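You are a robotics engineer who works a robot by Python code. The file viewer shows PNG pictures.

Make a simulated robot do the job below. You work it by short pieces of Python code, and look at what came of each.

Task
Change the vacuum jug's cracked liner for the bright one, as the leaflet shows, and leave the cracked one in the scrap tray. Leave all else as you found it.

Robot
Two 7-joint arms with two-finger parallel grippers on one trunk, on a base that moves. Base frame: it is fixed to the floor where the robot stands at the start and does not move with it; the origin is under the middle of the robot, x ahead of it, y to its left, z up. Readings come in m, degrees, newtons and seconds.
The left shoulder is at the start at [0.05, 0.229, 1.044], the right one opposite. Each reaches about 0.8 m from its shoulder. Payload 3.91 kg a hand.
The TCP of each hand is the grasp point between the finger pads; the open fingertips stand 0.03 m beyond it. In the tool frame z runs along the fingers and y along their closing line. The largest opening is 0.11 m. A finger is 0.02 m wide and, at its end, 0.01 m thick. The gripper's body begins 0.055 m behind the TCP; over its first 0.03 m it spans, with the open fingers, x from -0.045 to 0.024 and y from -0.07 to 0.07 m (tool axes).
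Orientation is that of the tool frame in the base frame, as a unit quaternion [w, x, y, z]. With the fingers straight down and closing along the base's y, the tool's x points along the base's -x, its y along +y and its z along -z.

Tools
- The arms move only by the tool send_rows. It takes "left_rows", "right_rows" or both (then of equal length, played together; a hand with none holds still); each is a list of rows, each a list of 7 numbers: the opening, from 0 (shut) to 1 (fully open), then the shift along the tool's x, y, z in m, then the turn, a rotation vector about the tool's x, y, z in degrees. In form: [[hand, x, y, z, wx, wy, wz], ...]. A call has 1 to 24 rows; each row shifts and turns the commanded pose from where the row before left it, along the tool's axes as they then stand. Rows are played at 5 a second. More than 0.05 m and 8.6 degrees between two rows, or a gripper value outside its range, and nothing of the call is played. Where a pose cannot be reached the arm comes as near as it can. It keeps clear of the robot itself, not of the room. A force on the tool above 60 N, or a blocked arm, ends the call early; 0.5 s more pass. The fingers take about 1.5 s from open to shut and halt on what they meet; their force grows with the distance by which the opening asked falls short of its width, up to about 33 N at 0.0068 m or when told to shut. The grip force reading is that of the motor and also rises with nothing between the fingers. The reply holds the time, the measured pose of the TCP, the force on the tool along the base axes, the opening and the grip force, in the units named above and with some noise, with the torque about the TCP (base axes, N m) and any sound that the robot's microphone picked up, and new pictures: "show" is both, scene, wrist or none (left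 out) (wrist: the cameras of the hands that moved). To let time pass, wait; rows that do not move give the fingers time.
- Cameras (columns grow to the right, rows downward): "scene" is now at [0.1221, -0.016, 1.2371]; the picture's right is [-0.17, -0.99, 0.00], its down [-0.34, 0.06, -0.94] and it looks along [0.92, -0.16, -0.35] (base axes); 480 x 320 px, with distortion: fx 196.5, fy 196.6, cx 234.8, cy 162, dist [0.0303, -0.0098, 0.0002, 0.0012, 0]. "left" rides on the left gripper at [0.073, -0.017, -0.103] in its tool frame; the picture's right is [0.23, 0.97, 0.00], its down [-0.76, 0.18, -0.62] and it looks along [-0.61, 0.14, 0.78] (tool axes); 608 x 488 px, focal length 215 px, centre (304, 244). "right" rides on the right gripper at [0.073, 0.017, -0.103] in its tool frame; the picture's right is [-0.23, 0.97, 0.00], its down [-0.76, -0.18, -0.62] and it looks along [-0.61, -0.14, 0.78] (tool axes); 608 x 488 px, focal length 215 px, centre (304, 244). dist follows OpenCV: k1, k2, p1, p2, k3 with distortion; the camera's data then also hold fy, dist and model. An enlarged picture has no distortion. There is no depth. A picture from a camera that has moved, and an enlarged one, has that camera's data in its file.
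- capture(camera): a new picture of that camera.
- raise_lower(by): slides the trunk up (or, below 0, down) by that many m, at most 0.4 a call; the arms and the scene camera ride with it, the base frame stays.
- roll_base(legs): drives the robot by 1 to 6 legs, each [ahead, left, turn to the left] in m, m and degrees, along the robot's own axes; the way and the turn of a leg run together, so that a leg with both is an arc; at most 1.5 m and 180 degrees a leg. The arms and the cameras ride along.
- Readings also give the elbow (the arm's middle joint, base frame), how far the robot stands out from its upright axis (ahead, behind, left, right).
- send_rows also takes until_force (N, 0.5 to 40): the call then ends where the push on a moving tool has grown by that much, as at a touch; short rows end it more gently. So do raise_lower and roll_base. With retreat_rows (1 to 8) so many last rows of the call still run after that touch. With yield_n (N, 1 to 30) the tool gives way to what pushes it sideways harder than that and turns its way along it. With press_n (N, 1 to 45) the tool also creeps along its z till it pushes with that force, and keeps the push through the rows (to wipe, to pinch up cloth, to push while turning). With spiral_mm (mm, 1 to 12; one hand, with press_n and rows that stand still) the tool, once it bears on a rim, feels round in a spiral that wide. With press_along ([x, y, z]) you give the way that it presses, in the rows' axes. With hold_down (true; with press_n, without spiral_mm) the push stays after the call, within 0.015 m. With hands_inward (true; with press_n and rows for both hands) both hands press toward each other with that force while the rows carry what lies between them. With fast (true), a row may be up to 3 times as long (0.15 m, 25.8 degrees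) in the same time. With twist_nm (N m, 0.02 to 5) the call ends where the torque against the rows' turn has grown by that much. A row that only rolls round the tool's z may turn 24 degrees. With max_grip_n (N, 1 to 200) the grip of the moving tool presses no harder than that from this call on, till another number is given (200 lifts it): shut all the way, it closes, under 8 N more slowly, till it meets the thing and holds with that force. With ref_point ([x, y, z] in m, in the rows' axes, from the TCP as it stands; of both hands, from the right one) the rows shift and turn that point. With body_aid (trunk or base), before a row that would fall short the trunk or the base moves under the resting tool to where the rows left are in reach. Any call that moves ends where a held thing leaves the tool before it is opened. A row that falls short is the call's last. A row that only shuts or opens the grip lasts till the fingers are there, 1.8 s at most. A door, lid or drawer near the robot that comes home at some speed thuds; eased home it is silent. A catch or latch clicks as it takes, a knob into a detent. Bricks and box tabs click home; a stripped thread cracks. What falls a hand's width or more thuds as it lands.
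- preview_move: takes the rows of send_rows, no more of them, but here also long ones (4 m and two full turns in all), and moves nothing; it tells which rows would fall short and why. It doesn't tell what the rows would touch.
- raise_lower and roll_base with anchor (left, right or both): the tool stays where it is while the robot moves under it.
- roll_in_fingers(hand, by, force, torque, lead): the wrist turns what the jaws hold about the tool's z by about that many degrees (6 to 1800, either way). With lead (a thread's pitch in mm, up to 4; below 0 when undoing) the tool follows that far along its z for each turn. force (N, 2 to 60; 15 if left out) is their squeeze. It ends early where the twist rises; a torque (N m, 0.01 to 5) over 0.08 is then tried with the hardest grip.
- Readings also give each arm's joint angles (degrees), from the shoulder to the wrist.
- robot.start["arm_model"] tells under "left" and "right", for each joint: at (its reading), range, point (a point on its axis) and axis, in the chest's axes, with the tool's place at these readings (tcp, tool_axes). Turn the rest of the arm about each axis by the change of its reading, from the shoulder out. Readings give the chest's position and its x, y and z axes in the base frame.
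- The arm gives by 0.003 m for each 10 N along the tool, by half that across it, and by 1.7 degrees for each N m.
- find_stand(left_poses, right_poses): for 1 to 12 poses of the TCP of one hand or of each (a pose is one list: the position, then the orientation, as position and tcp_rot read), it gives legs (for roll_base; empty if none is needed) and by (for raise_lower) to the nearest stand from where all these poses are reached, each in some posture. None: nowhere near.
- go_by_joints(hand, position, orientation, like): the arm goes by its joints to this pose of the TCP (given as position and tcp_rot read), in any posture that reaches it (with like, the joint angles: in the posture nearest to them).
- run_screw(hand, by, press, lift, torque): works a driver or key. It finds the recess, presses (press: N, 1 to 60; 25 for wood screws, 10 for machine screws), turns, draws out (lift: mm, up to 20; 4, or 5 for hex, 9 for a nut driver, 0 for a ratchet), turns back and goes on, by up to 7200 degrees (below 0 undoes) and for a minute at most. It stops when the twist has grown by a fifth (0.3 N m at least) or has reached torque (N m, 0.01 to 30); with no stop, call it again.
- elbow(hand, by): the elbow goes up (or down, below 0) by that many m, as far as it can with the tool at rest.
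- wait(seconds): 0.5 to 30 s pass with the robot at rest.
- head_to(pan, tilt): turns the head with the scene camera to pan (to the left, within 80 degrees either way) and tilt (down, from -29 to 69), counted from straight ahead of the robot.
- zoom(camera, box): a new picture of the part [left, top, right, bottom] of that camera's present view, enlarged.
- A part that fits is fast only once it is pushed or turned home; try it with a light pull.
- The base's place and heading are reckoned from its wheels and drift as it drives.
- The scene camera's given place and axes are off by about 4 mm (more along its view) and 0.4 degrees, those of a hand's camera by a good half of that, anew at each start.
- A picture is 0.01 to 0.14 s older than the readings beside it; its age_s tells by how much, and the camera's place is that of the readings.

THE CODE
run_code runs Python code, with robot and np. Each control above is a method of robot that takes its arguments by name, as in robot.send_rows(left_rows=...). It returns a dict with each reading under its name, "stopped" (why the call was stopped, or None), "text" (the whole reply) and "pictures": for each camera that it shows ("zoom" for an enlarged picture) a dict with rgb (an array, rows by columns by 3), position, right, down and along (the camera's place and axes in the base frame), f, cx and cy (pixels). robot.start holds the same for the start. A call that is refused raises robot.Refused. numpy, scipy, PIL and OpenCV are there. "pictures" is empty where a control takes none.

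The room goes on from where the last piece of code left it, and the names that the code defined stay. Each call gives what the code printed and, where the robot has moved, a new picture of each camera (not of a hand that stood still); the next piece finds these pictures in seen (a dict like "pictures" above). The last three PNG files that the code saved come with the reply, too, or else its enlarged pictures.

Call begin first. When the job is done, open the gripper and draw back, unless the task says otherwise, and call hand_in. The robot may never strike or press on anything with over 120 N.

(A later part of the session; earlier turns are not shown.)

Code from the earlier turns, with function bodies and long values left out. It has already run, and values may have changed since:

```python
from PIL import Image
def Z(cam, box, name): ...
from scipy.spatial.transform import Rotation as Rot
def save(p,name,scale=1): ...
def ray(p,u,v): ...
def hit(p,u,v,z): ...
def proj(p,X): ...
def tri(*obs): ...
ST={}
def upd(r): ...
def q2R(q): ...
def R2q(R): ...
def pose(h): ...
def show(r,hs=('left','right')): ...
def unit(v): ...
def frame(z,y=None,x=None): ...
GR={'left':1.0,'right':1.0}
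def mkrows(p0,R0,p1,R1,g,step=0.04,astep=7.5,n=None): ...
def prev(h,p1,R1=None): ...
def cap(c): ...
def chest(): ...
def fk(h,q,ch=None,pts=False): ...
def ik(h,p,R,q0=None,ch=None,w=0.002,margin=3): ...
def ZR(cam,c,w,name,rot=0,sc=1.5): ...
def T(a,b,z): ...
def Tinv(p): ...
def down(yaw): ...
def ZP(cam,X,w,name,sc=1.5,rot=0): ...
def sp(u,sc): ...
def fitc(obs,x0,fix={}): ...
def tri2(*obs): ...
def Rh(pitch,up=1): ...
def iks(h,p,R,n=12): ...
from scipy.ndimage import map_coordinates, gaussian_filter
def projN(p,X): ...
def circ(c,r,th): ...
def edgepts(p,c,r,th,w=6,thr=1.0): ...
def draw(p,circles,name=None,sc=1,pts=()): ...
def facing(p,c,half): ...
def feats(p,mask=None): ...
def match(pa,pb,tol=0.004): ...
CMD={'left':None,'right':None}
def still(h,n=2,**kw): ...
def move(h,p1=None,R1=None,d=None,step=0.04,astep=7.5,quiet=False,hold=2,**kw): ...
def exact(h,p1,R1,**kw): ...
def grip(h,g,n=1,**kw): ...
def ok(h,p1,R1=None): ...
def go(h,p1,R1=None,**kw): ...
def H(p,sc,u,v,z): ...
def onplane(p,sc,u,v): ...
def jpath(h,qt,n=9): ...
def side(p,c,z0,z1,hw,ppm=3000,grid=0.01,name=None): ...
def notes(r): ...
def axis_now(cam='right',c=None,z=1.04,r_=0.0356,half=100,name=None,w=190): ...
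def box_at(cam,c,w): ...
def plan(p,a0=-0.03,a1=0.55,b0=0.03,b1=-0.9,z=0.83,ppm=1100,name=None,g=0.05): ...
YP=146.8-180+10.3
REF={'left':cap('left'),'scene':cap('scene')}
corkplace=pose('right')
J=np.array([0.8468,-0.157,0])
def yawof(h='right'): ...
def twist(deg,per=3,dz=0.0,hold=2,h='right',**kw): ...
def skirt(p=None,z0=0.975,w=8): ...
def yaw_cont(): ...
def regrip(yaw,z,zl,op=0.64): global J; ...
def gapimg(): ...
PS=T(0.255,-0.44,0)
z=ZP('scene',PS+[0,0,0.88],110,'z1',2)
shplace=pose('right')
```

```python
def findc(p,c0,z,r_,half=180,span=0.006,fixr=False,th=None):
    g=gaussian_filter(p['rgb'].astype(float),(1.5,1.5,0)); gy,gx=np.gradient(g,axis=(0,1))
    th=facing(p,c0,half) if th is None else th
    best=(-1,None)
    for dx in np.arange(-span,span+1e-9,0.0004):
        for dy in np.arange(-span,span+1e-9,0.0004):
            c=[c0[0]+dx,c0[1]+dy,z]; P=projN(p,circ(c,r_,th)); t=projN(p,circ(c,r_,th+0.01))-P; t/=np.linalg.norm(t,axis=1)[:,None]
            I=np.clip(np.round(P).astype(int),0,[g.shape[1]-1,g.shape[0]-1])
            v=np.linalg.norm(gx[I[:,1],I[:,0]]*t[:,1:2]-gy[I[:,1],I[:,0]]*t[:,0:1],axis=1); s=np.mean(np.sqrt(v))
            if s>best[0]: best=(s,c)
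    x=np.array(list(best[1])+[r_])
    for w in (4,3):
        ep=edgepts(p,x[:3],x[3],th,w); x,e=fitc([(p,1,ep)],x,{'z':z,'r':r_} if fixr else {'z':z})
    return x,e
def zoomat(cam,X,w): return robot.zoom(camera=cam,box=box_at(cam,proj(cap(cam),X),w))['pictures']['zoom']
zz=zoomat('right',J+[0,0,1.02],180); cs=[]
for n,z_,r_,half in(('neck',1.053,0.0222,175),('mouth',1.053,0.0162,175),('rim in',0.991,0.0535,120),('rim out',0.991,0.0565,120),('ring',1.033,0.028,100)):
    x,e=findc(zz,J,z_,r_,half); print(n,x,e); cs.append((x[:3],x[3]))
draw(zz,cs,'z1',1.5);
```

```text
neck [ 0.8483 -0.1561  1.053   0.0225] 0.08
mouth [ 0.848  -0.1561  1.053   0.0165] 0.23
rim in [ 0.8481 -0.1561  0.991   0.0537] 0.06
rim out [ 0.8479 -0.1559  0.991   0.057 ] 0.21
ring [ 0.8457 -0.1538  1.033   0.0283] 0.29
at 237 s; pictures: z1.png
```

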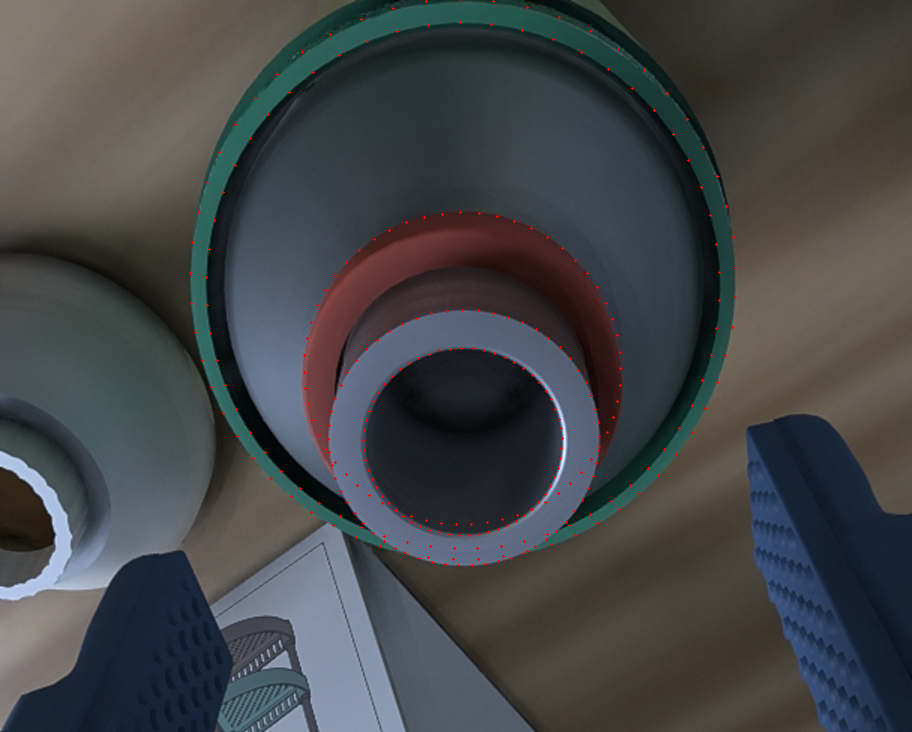

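```python
J=np.array([0.8481,-0.1561,0]); CMD['right']=None
r=move('right',J+[0,0,1.075],down(YP),step=0.01,quiet=True); CMD['right']=None
r=move('right',J+[0,0,1.0525],down(YP),step=0.005,until_force=4,hold=3)
CMD['right']=None
def trim(h,p1,R1,tol=0.0006,n=4):
    "nudge till the reading is at the aim"
    for i in range(n):
        p,R=pose(h)
        if np.abs(p-p1).max()<tol and np.degrees(Rot.from_matrix(R@R1.T).magnitude())<0.35: break
        CMD[h]=None; rows=mkrows(p,R,p+(p1-p)*0.7,R@Rot.from_rotvec(0.7*Rot.from_matrix(R.T@R1).as_rotvec()).as_matrix(),GR[h],n=1)
        r=upd(robot.send_rows(**{h+'_rows':rows+[[GR[h],0,0,0,0,0,0]]*3})); notes(r)
    p,R=pose(h); print('trim',i,'err mm',((p-p1)*1000).round(1),'deg',np.degrees(Rot.from_matrix(R@R1.T).as_rotvec()).round(2),'F',ST[h+'_ft_force'])
trim('right',J+[0,0,1.0525],down(YP))
r=grip('right',0.0,max_grip_n=7); r=show(still('right',3),('right',))
r=grip('right',0.0,max_grip_n=12); r=show(still('right',3),('right',))
z=ZR('left',(320,80),200,'z2',0,1.3)
z=ZP('right',pose('right')[0]+[0,0,-0.02],160,'z1',1.5)
```

```text
t 240.2 stopped: None
  right [ 0.8491 -0.1555  1.0526] z [-0.007  0.006 -1.   ] y [0.545 0.839 0.002] F [0.6, 0.3, 0.1] T [0.03, 0.0, 0.01] open 0.0752 grip 0.2
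   err mm [1.  0.6 0.1] deg [0.35 0.37 0.21]
trim 3 err mm [ 0.4 -0.2  0. ] deg [ 0.08 -0.14 -0.41] F [-0.3, -1.1, 0.3]
t 245.4 stopped: None
  right [ 0.8485 -0.1578  1.0511] z [ 0.  0. -1.] y [0.553 0.833 0.   ] F [-1.0, -0.4, 1.0] T [0.01, 0.0, -0.01] open 0.0576 grip 4.8
t 246.1 stopped: None
  right [ 0.8485 -0.1577  1.0511] z [ 0.  0. -1.] y [0.553 0.833 0.   ] F [-0.6, -0.7, -0.8] T [-0.02, 0.02, 0.01] open 0.0576 grip 5.5
t 247.0 stopped: None
  right [ 0.8482 -0.1578  1.0511] z [-0.002  0.001 -1.   ] y [ 0.553  0.833 -0.001] F [-0.1, -2.0, -0.4] T [-0.01, -0.02, -0.01] open 0.0572 grip 9.6
t 247.7 stopped: None
  right [ 0.8482 -0.1579  1.0511] z [-0.002  0.001 -1.   ] y [ 0.553  0.833 -0.001] F [-1.1, -0.8, 0.7] T [0.03, 0.02, 0.01] open 0.0572 grip 10.2
at 248 s; pictures: scene, right, left, z2.png, z1.png
```

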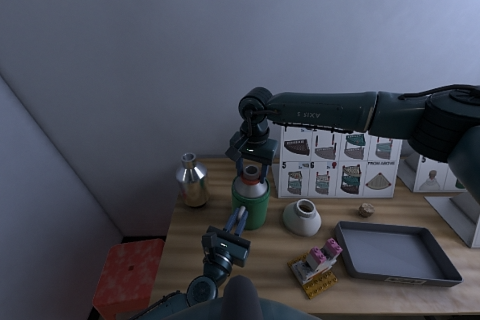

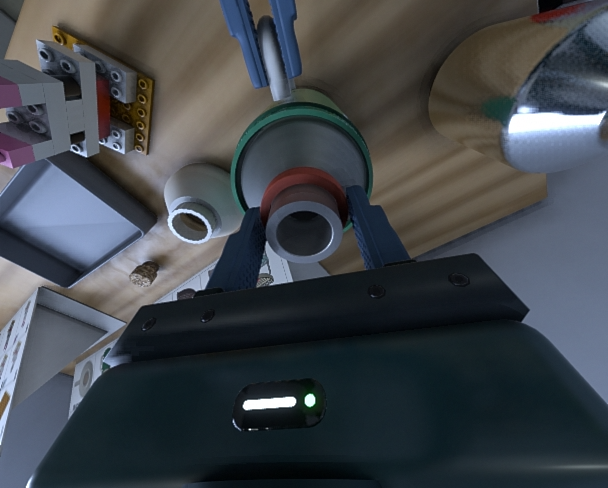

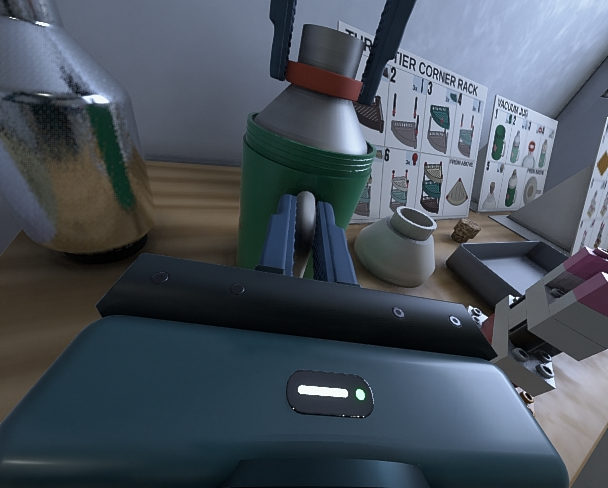

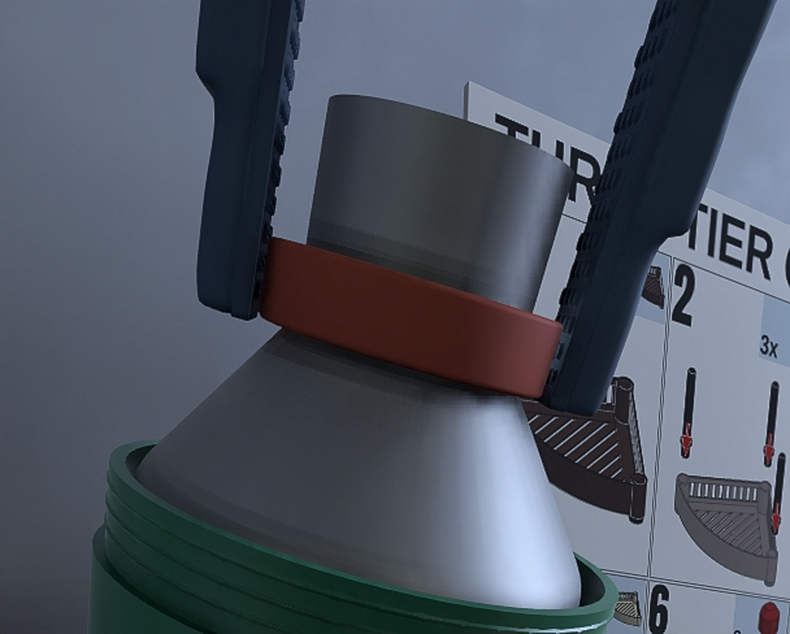

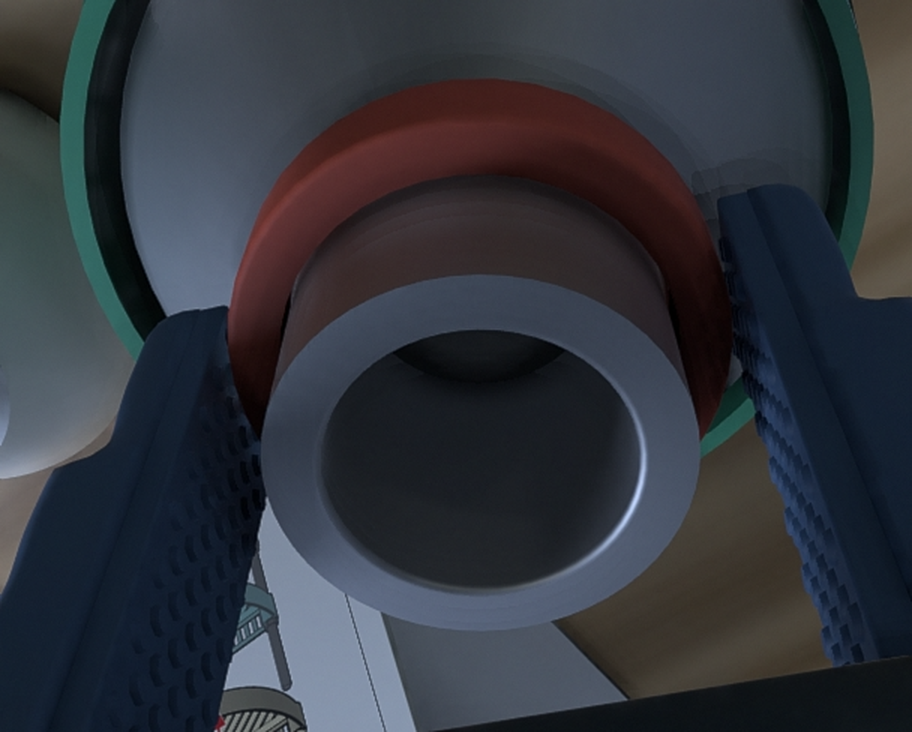

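```python
ringgrip=pose('right'); ims=[]
for i in range(10):
    r=robot.send_rows(right_rows=[[0,0,0,-0.001,0,0,0]]*4+[[0,0,0,0,0,0,0]]*2); upd(r); notes(r)
    print(pose('right')[0],r['right_ft_force'],r['right_wrist_torque'],r['right_opening'])
    if i in(1,4,6,9): ims.append(robot.zoom(camera='left',box=[225,0,415,152])['pictures']['zoom']['rgb'])
    if r['right_ft_force'][2]<-3.5: break
CMD['right']=None
while len(ims)<4: ims.append(robot.zoom(camera='left',box=[225,0,415,152])['pictures']['zoom']['rgb'])
Image.fromarray(np.hstack([np.vstack(ims[:2]),np.vstack(ims[2:4])])).save('m.png')
```

```text
[ 0.8493 -0.1559  1.0565] [-0.3, -1.3, -0.6] [-0.01, 0.02, -0.03] 0.0572
[ 0.8477 -0.155   1.0597] [-0.6, -0.6, 0.7] [-0.01, 0.0, -0.02] 0.0572
[ 0.8479 -0.1539  1.0634] [-1.3, -0.3, -1.2] [0.01, -0.01, -0.04] 0.0572
[ 0.8482 -0.1552  1.0688] [-0.8, 0.5, -0.4] [-0.03, 0.02, 0.01] 0.0572
[ 0.8511 -0.1566  1.0718] [-0.3, -0.5, -0.8] [0.0, 0.01, 0.02] 0.0572
[ 0.8497 -0.1563  1.0773] [-1.2, -0.2, 0.2] [-0.03, 0.05, 0.01] 0.0572
[ 0.8485 -0.1562  1.0802] [-0.8, -0.8, 0.5] [0.0, 0.01, -0.01] 0.0572
[ 0.8489 -0.1564  1.0856] [0.7, -0.2, -0.1] [-0.01, 0.0, -0.01] 0.0572
[ 0.8478 -0.1561  1.0882] [0.3, -0.1, 0.1] [-0.02, 0.01, 0.01] 0.0572
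[ 0.8488 -0.1563  1.0927] [0.9, 1.1, 0.0] [-0.03, -0.02, 0.02] 0.0572
at 261 s; pictures: scene, right, m.png
```

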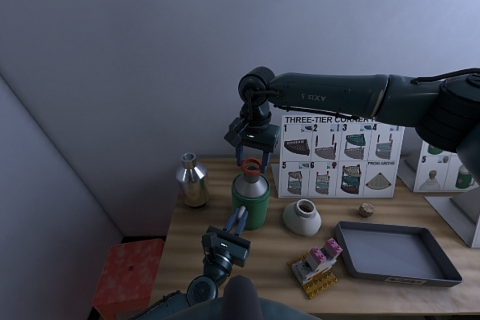

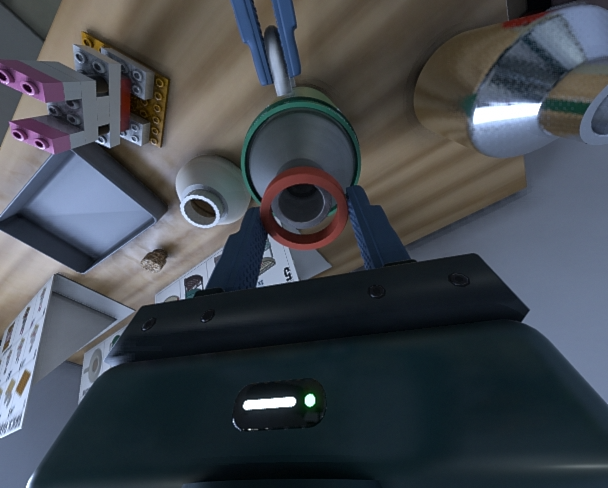

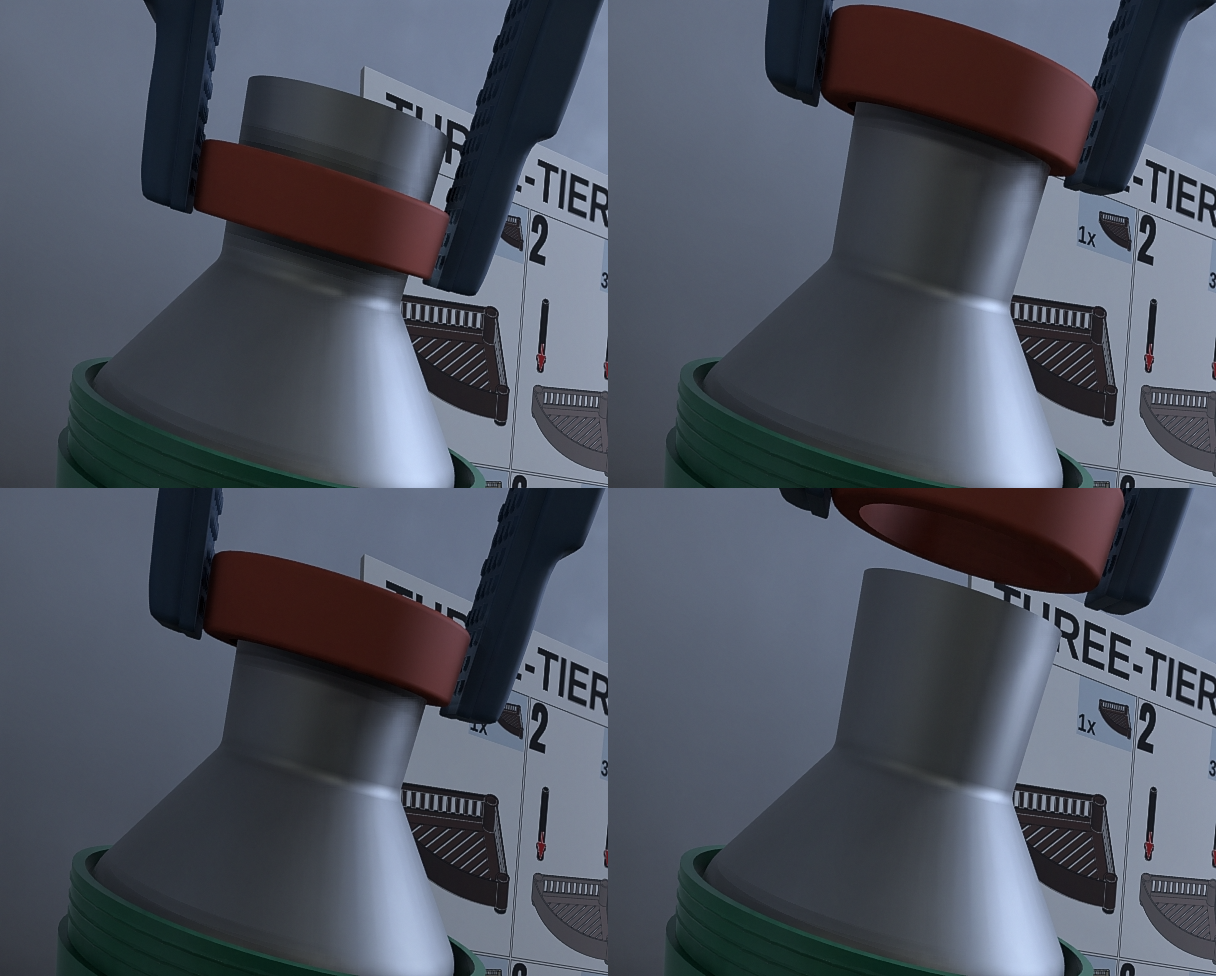

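```python
p_,R_=pose('right'); zz=zoomat('right',p_+[0,0,-0.02],150)
x,e=findc(zz,p_,p_[2]-0.018,0.0232,175,span=0.004); print('ring inner top',x,e,R_.T@(x[:3]-p_)); c1=(x[:3],x[3])
x,e=findc(zz,p_,p_[2]-0.018,0.0288,175,span=0.004,th=facing(zz,p_,50)+np.pi); print('ring outer top',x,e,R_.T@(x[:3]-p_))
draw(zz,[c1,(x[:3],x[3])],'z1',1.5)
PR=T(0.285,-0.575,0)
r=move('right',J+[0,0,1.13],down(YP),quiet=True,step=0.015)
r=go('right',PR+[0,0,1.13],down(-25),quiet=True)
r=go('right',PR+[0,0,0.93],down(-25),quiet=True)
r=move('right',PR+[0,0,0.88],down(-25),step=0.008,until_force=4)
if not r['stopped']: r=move('right',PR+[0,0,0.85],step=0.002,until_force=2.5)
z=ZP('scene',PR+[0,0,0.86],90,'z2',2)
```

```text
ring inner top [ 0.8492 -0.154   1.0747  0.0227] 0.05 [0.0009 0.0021 0.018 ]
ring outer top [ 0.8492 -0.1541  1.0747  0.0282] 0.06 [0.0009 0.0021 0.018 ]
t 267.9 stopped: None
  right [ 0.804  -0.4652  0.8789] z [ 0.004  0.001 -1.   ] y [0.574 0.819 0.003] F [0.9, 0.4, -0.5] T [0.03, 0.02, -0.01] open 0.0572 grip 9.6
   err mm [ 0.4  1.5 -1.1] deg [ 0.04 -0.25  0.28]
  NOTE: ["stopped in row 10 (right hand): the force on the tool changed by as much as was asked; the commanded pose now lies on the row's line, as far along as the tool got"]
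t 270.4 stopped: stopped in row 10 (right hand): the force on the tool changed by as much as was asked; the commanded pose now lies on the row's line, as far along as the tool got
  right [ 0.8054 -0.4651  0.8657] z [ 0.004 -0.001 -1.   ] y [0.574 0.819 0.001] F [-0.9, -0.2, 0.9] T [0.0, 0.03, -0.02] open 0.0572 grip 9.5
   err mm [ 1.8  1.6 15.7] deg [-0.07 -0.22  0.28]
at 270 s; pictures: scene, right, z1.png, z2.png
```

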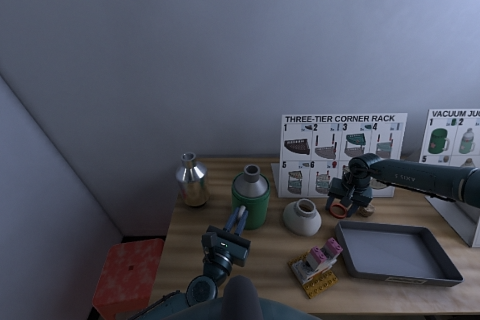

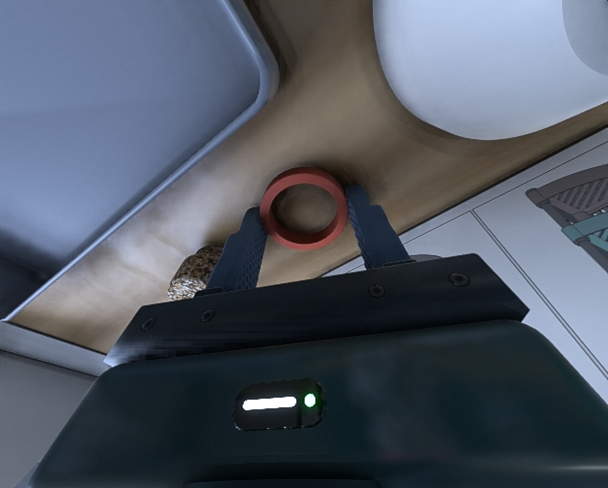

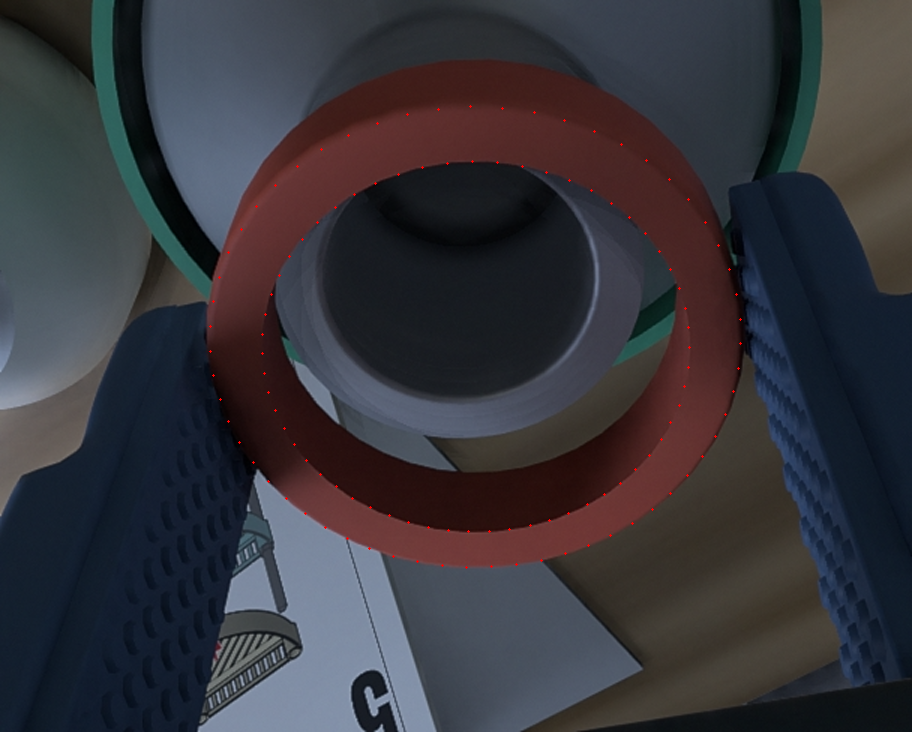

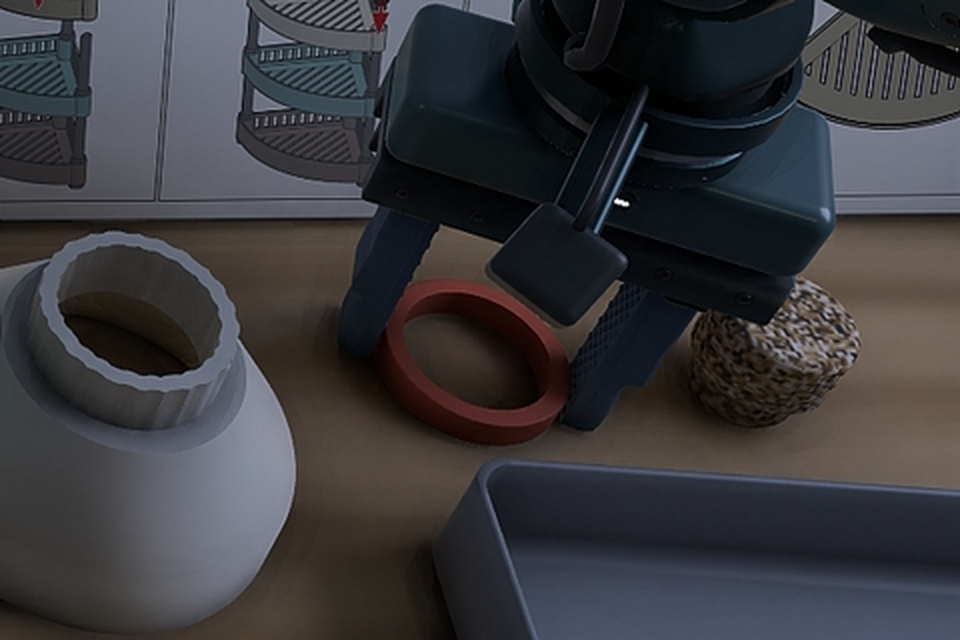

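```python
ringplace=pose('right')
r=grip('right',0.64,max_grip_n=200)
r=move('right',ringplace[0]+[0,0,0.06],down(-25),step=0.015,quiet=True)
r=go('right',PR+[0,0,1.13],down(-25),quiet=True)
r=exact('right',J+[0,0,1.12],down(YP))
zz=zoomat('right',J+[0,0,1.02],180)
xn,e=findc(zz,J,1.053,0.0224,175); print('neck',xn,e)
xr,e=findc(zz,J,0.991,0.0537,120); print('rim',xr,e)
BY=0.0015
N=np.array([xn[0],xn[1],0])-BY*down(YP)[:,1]
r=grip('right',0.55); CMD['right']=None
r=move('right',N+[0,0,1.0535],down(YP),step=0.008,until_force=4,hold=3)
trim('right',N+[0,0,1.0535],down(YP),tol=0.001,n=2)
r=grip('right',0.0,max_grip_n=7); r=show(still('right',3),('right',))
r=grip('right',0.0,max_grip_n=20); r=show(still('right',3))
z=ZR('left',(320,80),200,'z2',0,1.3)
```

```text
t 270.9 stopped: None
  right [ 0.8053 -0.4651  0.8657] z [ 0.004 -0.001 -1.   ] y [0.574 0.819 0.001] F [-0.4, 0.4, -0.6] T [0.0, -0.03, 0.0] open 0.0704 grip 0.0
t 277.2 stopped: None
  right [ 0.8499 -0.1554  1.1202] z [ 0.005 -0.004 -1.   ] y [ 0.545  0.839 -0.   ] F [-0.5, 0.9, -0.3] T [-0.03, -0.01, -0.01] open 0.0704 grip 0.0
   err mm [1.8 0.7 0.2] deg [-0.21 -0.3   0.21]
neck [ 0.8481 -0.1564  1.053   0.0226] 0.1
rim [ 0.8473 -0.1566  0.991   0.0538] 0.04
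t 277.8 stopped: None
  right [ 0.8498 -0.1553  1.1202] z [ 0.006 -0.002 -1.   ] y [0.541 0.841 0.002] F [0.4, -0.4, -0.1] T [0.0, 0.01, 0.05] open 0.0604 grip 0.0
t 281.3 stopped: None
  right [ 0.8478 -0.1554  1.0547] z [-0.002 -0.001 -1.   ] y [ 0.553  0.833 -0.002] F [0.6, -0.1, -0.3] T [0.0, -0.01, 0.01] open 0.0604 grip 0.0
   err mm [0.5 2.3 1.2] deg [-0.08  0.14 -0.41]
trim 1 err mm [-0.6 -0.   0.2] deg [-0.11  0.03  0.1 ] F [0.0, 0.2, -0.4]
t 283.8 stopped: None
  right [ 0.8463 -0.1581  1.0541] z [-0.002 -0.001 -1.   ] y [ 0.546  0.838 -0.002] F [-0.7, -1.4, 1.1] T [-0.07, 0.04, -0.01] open 0.0443 grip 9.0
t 284.5 stopped: None
  right [ 0.8464 -0.158   1.0541] z [-0.003 -0.003 -1.   ] y [ 0.547  0.837 -0.004] F [-0.9, 0.0, 0.2] T [-0.05, 0.04, 0.03] open 0.0443 grip 9.0
t 285.3 stopped: None
  right [ 0.8467 -0.1582  1.0541] z [-0.005 -0.003 -1.   ] y [ 0.548  0.836 -0.005] F [-1.2, -0.6, -1.0] T [-0.23, 0.1, -0.03] open 0.0439 grip 18.9
t 286.0 stopped: None
  left [ 0.7615 -0.1034  0.9572] z [ 0.838 -0.545 -0.004] y [-0.545 -0.838 -0.002] F [0.2, 0.5, 0.1] T [-0.01, 0.01, 0.02] open 0.0137 grip 32.4
  right [ 0.8467 -0.1582  1.0541] z [-0.005 -0.003 -1.   ] y [ 0.548  0.836 -0.005] F [-0.8, -1.3, 1.0] T [-0.27, 0.14, -0.04] open 0.0439 grip 18.7
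at 286 s; pictures: scene, right, z2.png
```

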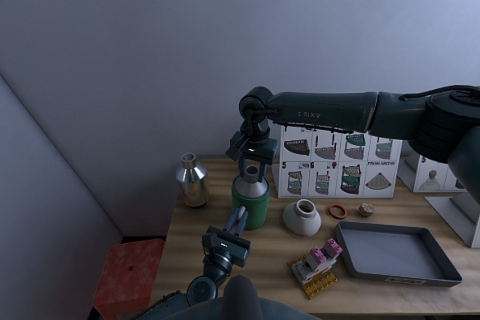

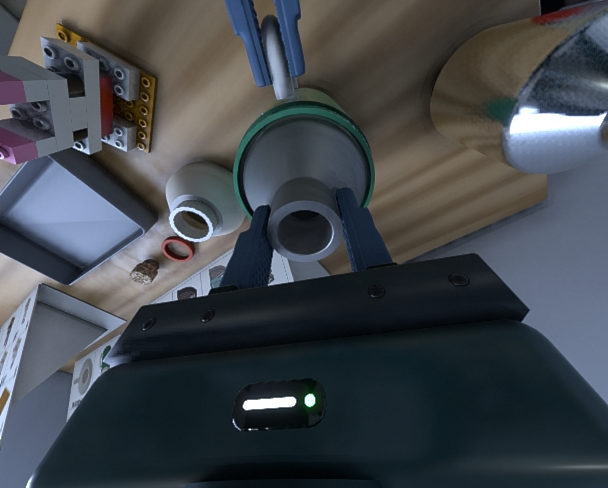

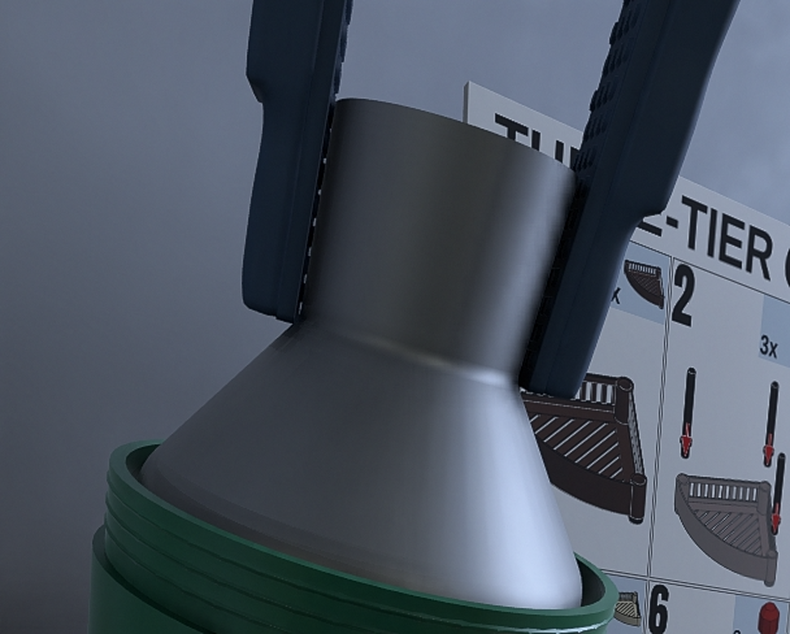

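```python
oldgrip=pose('right'); CMD['right']=None
p0=oldgrip[0].copy()
def line(h,p1,R1=None,step=0.003,hold=2,**kw):
    r=move(h,p1,R1,step=step,hold=hold,quiet=True,**kw)
    o='left' if h=='right' else 'right'
    print(pose(h)[0],'zt',pose(h)[1][:2,2].round(3),'F',r[h+'_ft_force'],'T',r[h+'_wrist_torque'],'op',r[h+'_opening'],'| other',r[o+'_ft_force'],r[o+'_wrist_torque']); return r
for dz in (0.004,0.01,0.02,0.04,0.06,0.08,0.10,0.12,0.14,0.16,0.18):
    r=line('right',p0+[0,0,dz],down(YP),step=0.004)
    if r['right_ft_force'][2]<-8 or r['stopped']: break
z=ZP('scene',J+[0,0,1.08],190,'z1',2)
```

```text
[ 0.8476 -0.1582  1.057 ] zt [-0.001  0.004] F [0.4, 0.1, -3.5] T [-0.06, 0.04, -0.03] op 0.0443 | other [0.0, 0.7, 0.6] [0.01, 0.04, 0.02]
[ 0.8483 -0.1578  1.0634] zt [-0.004 -0.001] F [-0.2, -0.4, -3.4] T [-0.14, 0.1, -0.01] op 0.0443 | other [0.7, 2.3, 0.1] [0.06, 0.03, 0.1]
[ 0.8487 -0.159   1.0728] zt [-0.004  0.001] F [-1.5, -0.7, -4.1] T [-0.1, 0.11, -0.04] op 0.0443 | other [1.8, 1.3, 0.3] [0.0, 0.0, 0.07]
[ 0.8479 -0.1582  1.0935] zt [0.001 0.004] F [-0.6, -0.4, -2.8] T [-0.15, 0.14, 0.01] op 0.0443 | other [0.8, 1.4, 0.6] [0.01, 0.01, 0.13]
[ 0.8472 -0.158   1.1141] zt [0.003 0.003] F [-0.6, -0.8, -4.2] T [-0.08, 0.12, -0.04] op 0.0437 | other [0.0, 1.5, 1.2] [-0.02, -0.02, 0.06]
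[ 0.8484 -0.1587  1.1329] zt [0.003 0.003] F [-0.3, -1.6, -2.9] T [-0.12, 0.07, 0.03] op 0.0437 | other [1.4, 0.4, 0.5] [0.03, 0.05, 0.06]
[ 0.8473 -0.1576  1.1516] zt [0.002 0.001] F [0.7, -1.3, -4.3] T [-0.15, 0.07, -0.01] op 0.0437 | other [0.0, 1.4, 0.9] [0.0, -0.01, 0.05]
[ 0.8484 -0.1576  1.1734] zt [0.004 0.007] F [0.1, 0.2, -2.5] T [-0.01, 0.01, 0.01] op 0.0437 | other [0.8, 0.2, 1.4] [-0.01, 0.02, 0.01]
[ 0.8462 -0.1578  1.1922] zt [0.004 0.007] F [0.1, -0.2, -3.1] T [0.0, 0.02, 0.0] op 0.0437 | other [0.3, 0.2, 1.2] [0.02, 0.0, 0.05]
[ 0.8489 -0.1578  1.213 ] zt [0.004 0.007] F [0.1, -0.3, -2.5] T [0.01, 0.04, 0.03] op 0.0437 | other [0.5, 0.7, 0.3] [0.01, -0.01, 0.0]
[ 0.8469 -0.1589  1.2341] zt [0.004 0.007] F [0.5, -0.6, -3.2] T [-0.04, 0.01, 0.0] op 0.0437 | other [0.6, 0.8, 1.1] [0.02, 0.0, 0.03]
at 302 s; pictures: scene, right, z1.png
```

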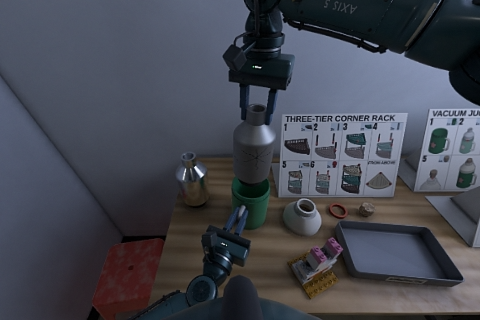

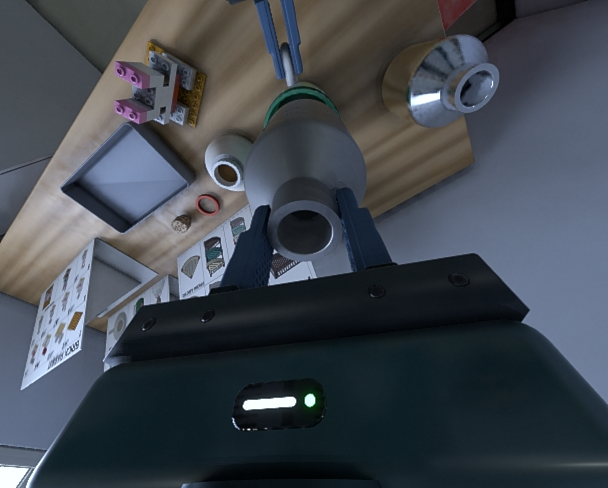

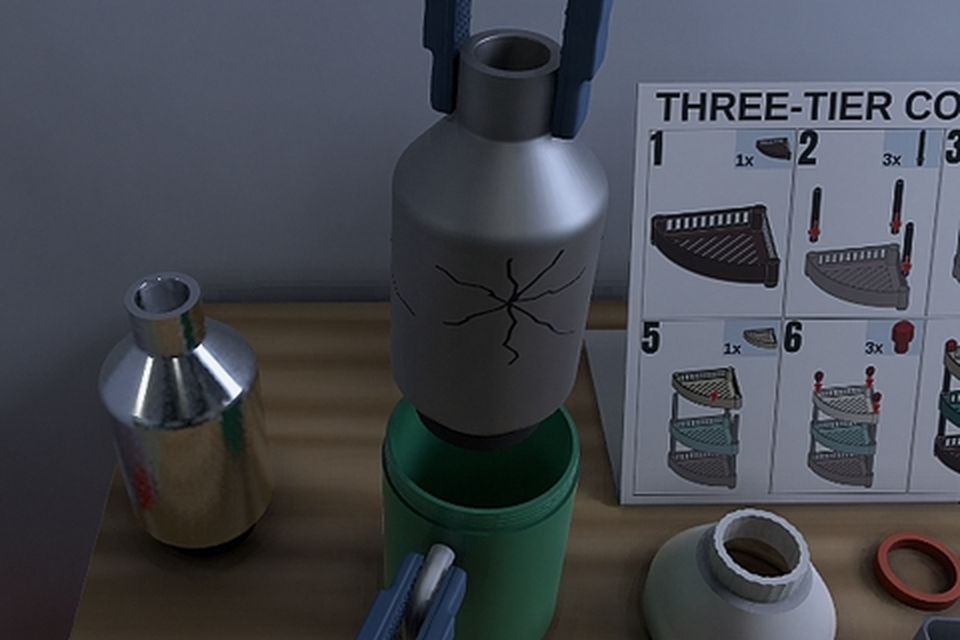

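```python
PT=T(0.138,-0.665,0)
r=line('right',p0+[0,0,0.195],down(YP),step=0.01)
assert ok('right',PT+[0,0,1.25],down(-25))
r=move('right',PT+[0,0,1.25],down(-25),step=0.02)
assert ok('right',PT+[0,0,1.04],down(-25))
r=move('right',PT+[0,0,1.12],down(-25),step=0.02); print(ST['right_joint angles'])
z=ZP('scene',PT+[0,0,0.92],190,'z1',2)
```

```text
[ 0.8479 -0.1584  1.2456] zt [0.004 0.007] F [0.8, -0.2, -4.6] T [-0.02, 0.0, 0.02] op 0.0437 | other [-0.3, 1.4, 0.4] [0.03, 0.0, 0.05]
t 308.3 stopped: None
  right [ 0.6431 -0.5282  1.2455] z [-0.003  0.003 -1.   ] y [0.581 0.814 0.001] F [-0.5, -0.4, -3.3] T [-0.02, 0.0, 0.02] open 0.0437 grip 17.8
   err mm [ 0.2  0.8 -4.5] deg [ 0.18  0.18 -0.19]
t 310.2 stopped: None
  right [ 0.6433 -0.5306  1.1158] z [-0.003  0.003 -1.   ] y [0.581 0.814 0.001] F [0.9, -0.6, -3.4] T [-0.02, 0.0, 0.01] open 0.0439 grip 18.2
   err mm [ 0.4 -1.6 -4.2] deg [ 0.18  0.18 -0.19]
[100.4, 87.5, -94.7, 108.7, -87.6, 95.3, -133.2]
at 310 s; pictures: scene, right, z1.png
```

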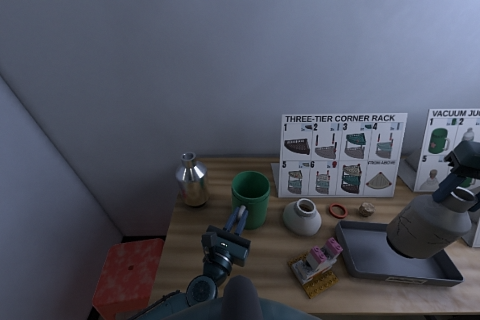

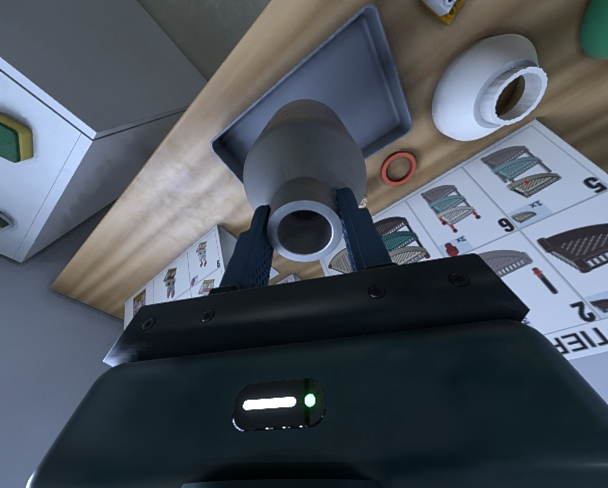

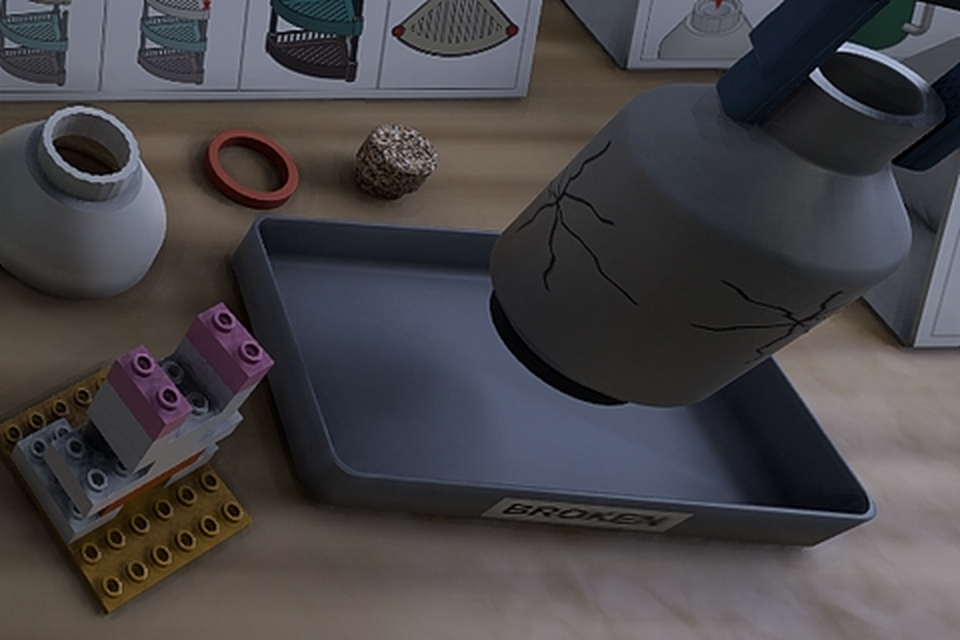

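```python
ps=z; pr_=seen['right']
# tray rim corners (far-left, near-left, near-right) from scene zoom + right camera
for a,b in(((260,219),(410,128)),((348,475),(372,5)),((876,513),(213,146))):
    X,e=tri((ps,sp(a[0],2),sp(a[1],2)),(pr_,*b)); print(Tinv(X),e)
def segdist(a,b,c):
    t=np.clip((c-a)@(b-a)/((b-a)@(b-a)),0,1); return np.linalg.norm(a+t*(b-a)-c)
for nm,pp,yw in(('cork',corkplace[0],-30),('ring',ringplace[0],-25),('sh',shplace[0],-20)):
    for q0 in([80.2,55.3,-108.7,66.1,-83.9,63.1,-139.3],[95,50,-125,66,-70,55,-139]):
        q,e,a=ik('right',pp,down(yw),q0); P=fk('right',q,pts=True)
        print(nm,q.round(0),'elb',Tinv(P[3]).round(3),'wr',Tinv(P[5]).round(3),[round(segdist(P[3],P[5],T(0.128,b,1.052)),3) for b in(-0.6,-0.665,-0.73)])
```

```text
[ 0.2169 -0.5403  0.8874] [0.0012, 0.0012]
[ 0.0766 -0.5287  0.8855] [0.0042, 0.0042]
[ 0.0603 -0.7773  0.8847] [0.004, 0.004]
cork [  77.   53. -109.   63.  -83.   61. -140.] elb [ 0.015 -0.683  1.222] wr [ 0.278 -0.659  1.079] [np.float64(0.117), np.float64(0.095), np.float64(0.113)]
cork [  87.   50. -128.   63.  -71.   54. -142.] elb [ 0.031 -0.673  1.25 ] wr [ 0.278 -0.659  1.079] [np.float64(0.125), np.float64(0.107), np.float64(0.126)]
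ring [  76.   45. -110.   67.  -87.   59. -132.] elb [ 0.042 -0.654  1.21 ] wr [ 0.286 -0.573  1.056] [np.float64(0.088), np.float64(0.103), np.float64(0.145)]
ring [  86.   41. -129.   67.  -74.   51. -134.] elb [ 0.06  -0.64   1.242] wr [ 0.286 -0.573  1.056] [np.float64(0.103), np.float64(0.121), np.float64(0.163)]
sh [  82.   41. -107.   88.  -96.   67. -110.] elb [ 0.062 -0.636  1.233] wr [ 0.256 -0.439  1.116] [np.float64(0.14), np.float64(0.17), np.float64(0.208)]
sh [  94.   36. -126.   88.  -85.   57. -110.] elb [ 0.078 -0.618  1.279] wr [ 0.256 -0.439  1.116] [np.float64(0.166), np.float64(0.202), np.float64(0.244)]
at 310 s; pictures: none, as the robot has not moved
```

```python
PT=T(0.134,-0.708,0)
r=line('right',PT+[0,0,1.125],down(-25),step=0.01)
r=move('right',PT+[0,0,1.075],down(-25),step=0.006,until_force=3)
if not r['stopped']: r=move('right',PT+[0,0,1.04],down(-25),step=0.0015,until_force=3.5)
r=show(still('right',4),('right',))
z=ZP('scene',PT+[0,0,0.92],190,'z1',2)
```

```text
[ 0.6308 -0.5704  1.1196] zt [0.001 0.002] F [-0.4, -0.6, -3.4] T [-0.05, -0.01, 0.05] op 0.0439 | other [-0.7, -0.9, 0.9] [-0.03, 0.01, 0.04]
t 314.1 stopped: None
  right [ 0.631  -0.5693  1.0701] z [-0.001  0.003 -1.   ] y [0.578 0.816 0.001] F [-0.7, -0.3, -3.5] T [0.0, -0.03, -0.01] open 0.0439 grip 18.0
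   err mm [-0.2  1.3 -4.9] deg [0.14 0.07 0.02]
  NOTE: ["stopped in row 15 (right hand): the force on the tool changed by as much as was asked; the commanded pose now lies on the row's line, as far along as the tool got"]
t 317.6 stopped: stopped in row 15 (right hand): the force on the tool changed by as much as was asked; the commanded pose now lies on the row's line, as far along as the tool got
  right [ 0.6326 -0.5703  1.0512] z [-0.001  0.003 -1.   ] y [0.578 0.816 0.001] F [-0.4, -0.4, -3.4] T [-0.02, -0.06, 0.01] open 0.0439 grip 18.1
   err mm [ 1.4  0.3 11.2] deg [0.14 0.07 0.02]
t 318.5 stopped: None
  right [ 0.6325 -0.5703  1.0513] z [-0.001  0.003 -1.   ] y [0.578 0.816 0.001] F [0.2, -0.1, -2.7] T [-0.04, -0.05, 0.01] open 0.0439 grip 18.2
at 319 s; pictures: scene, right, z1.png
```

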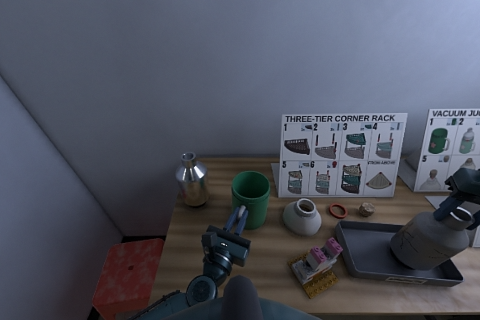

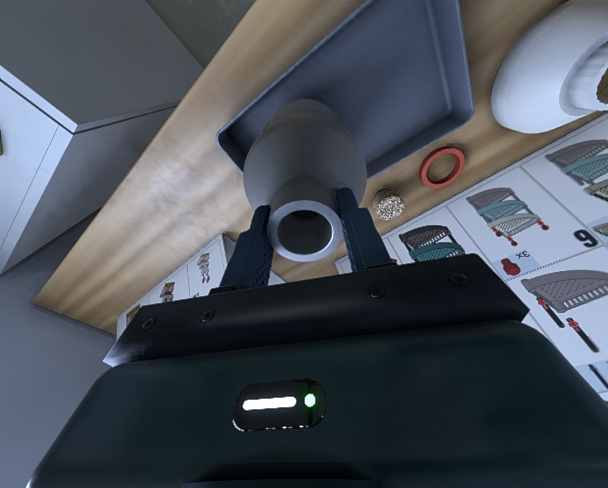

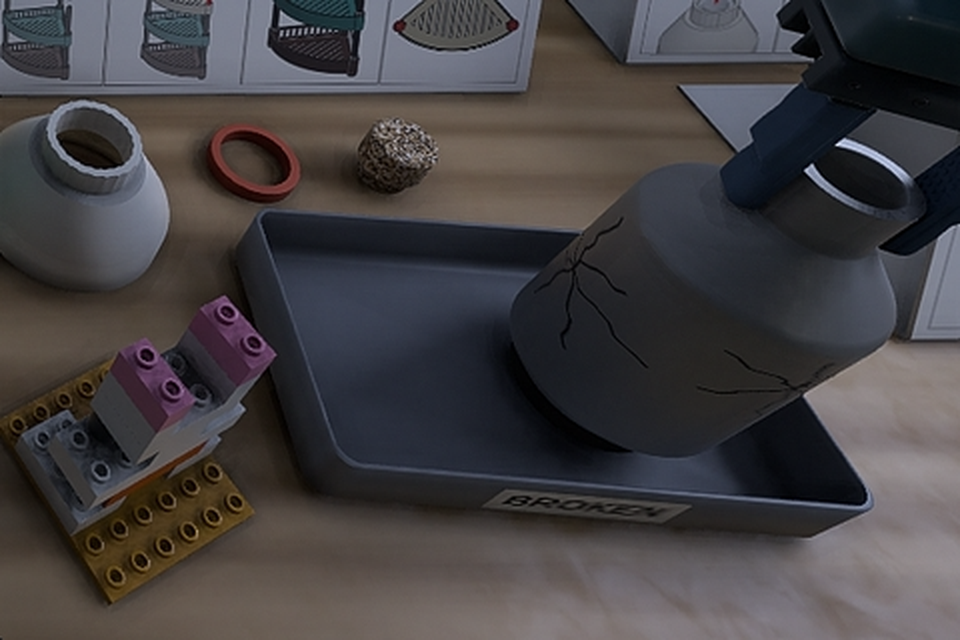

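```python
for i in range(5):
    r=upd(robot.send_rows(right_rows=[[0,0,0,0.0005,0,0,0]]+[[0,0,0,0,0,0,0]]*3)); print(pose('right')[0],r['right_ft_force'],r['right_wrist_torque'])
    if r['right_ft_force'][2]>-0.8: break
CMD['right']=None
r=grip('right',0.45,max_grip_n=200); r=grip('right',0.65)
r=move('right',d=[0,0,0.06],step=0.012)
r=move('right',T(0.15,-0.6,1.22),down(-25),quiet=True)
z=ZP('scene',PT+[0,0,0.92],190,'z1',2)
```

```text
[ 0.6325 -0.5703  1.0513] [-0.4, 0.9, -1.8] [-0.01, -0.07, 0.02]
[ 0.6327 -0.5702  1.0512] [-0.9, 1.3, -0.5] [-0.04, 0.01, 0.0]
t 320.9 stopped: None
  right [ 0.6314 -0.5689  1.0499] z [-0.001  0.003 -1.   ] y [0.578 0.816 0.001] F [0.5, 0.8, 0.5] T [-0.02, -0.01, -0.03] open 0.0498 grip 0.1
t 321.7 stopped: None
  right [ 0.6314 -0.569   1.0499] z [-0.001  0.003 -1.   ] y [0.578 0.816 0.001] F [0.2, -0.6, -0.4] T [-0.01, -0.02, -0.01] open 0.072 grip 0.0
t 323.4 stopped: None
  right [ 0.6314 -0.5704  1.1093] z [-0.001  0.003 -1.   ] y [0.578 0.816 0.001] F [0.5, 0.3, 0.7] T [0.0, 0.01, 0.0] open 0.072 grip 0.2
   err mm [ 0.  -1.4 -0.6] deg [0. 0. 0.]
at 325 s; pictures: scene, right, z1.png
```

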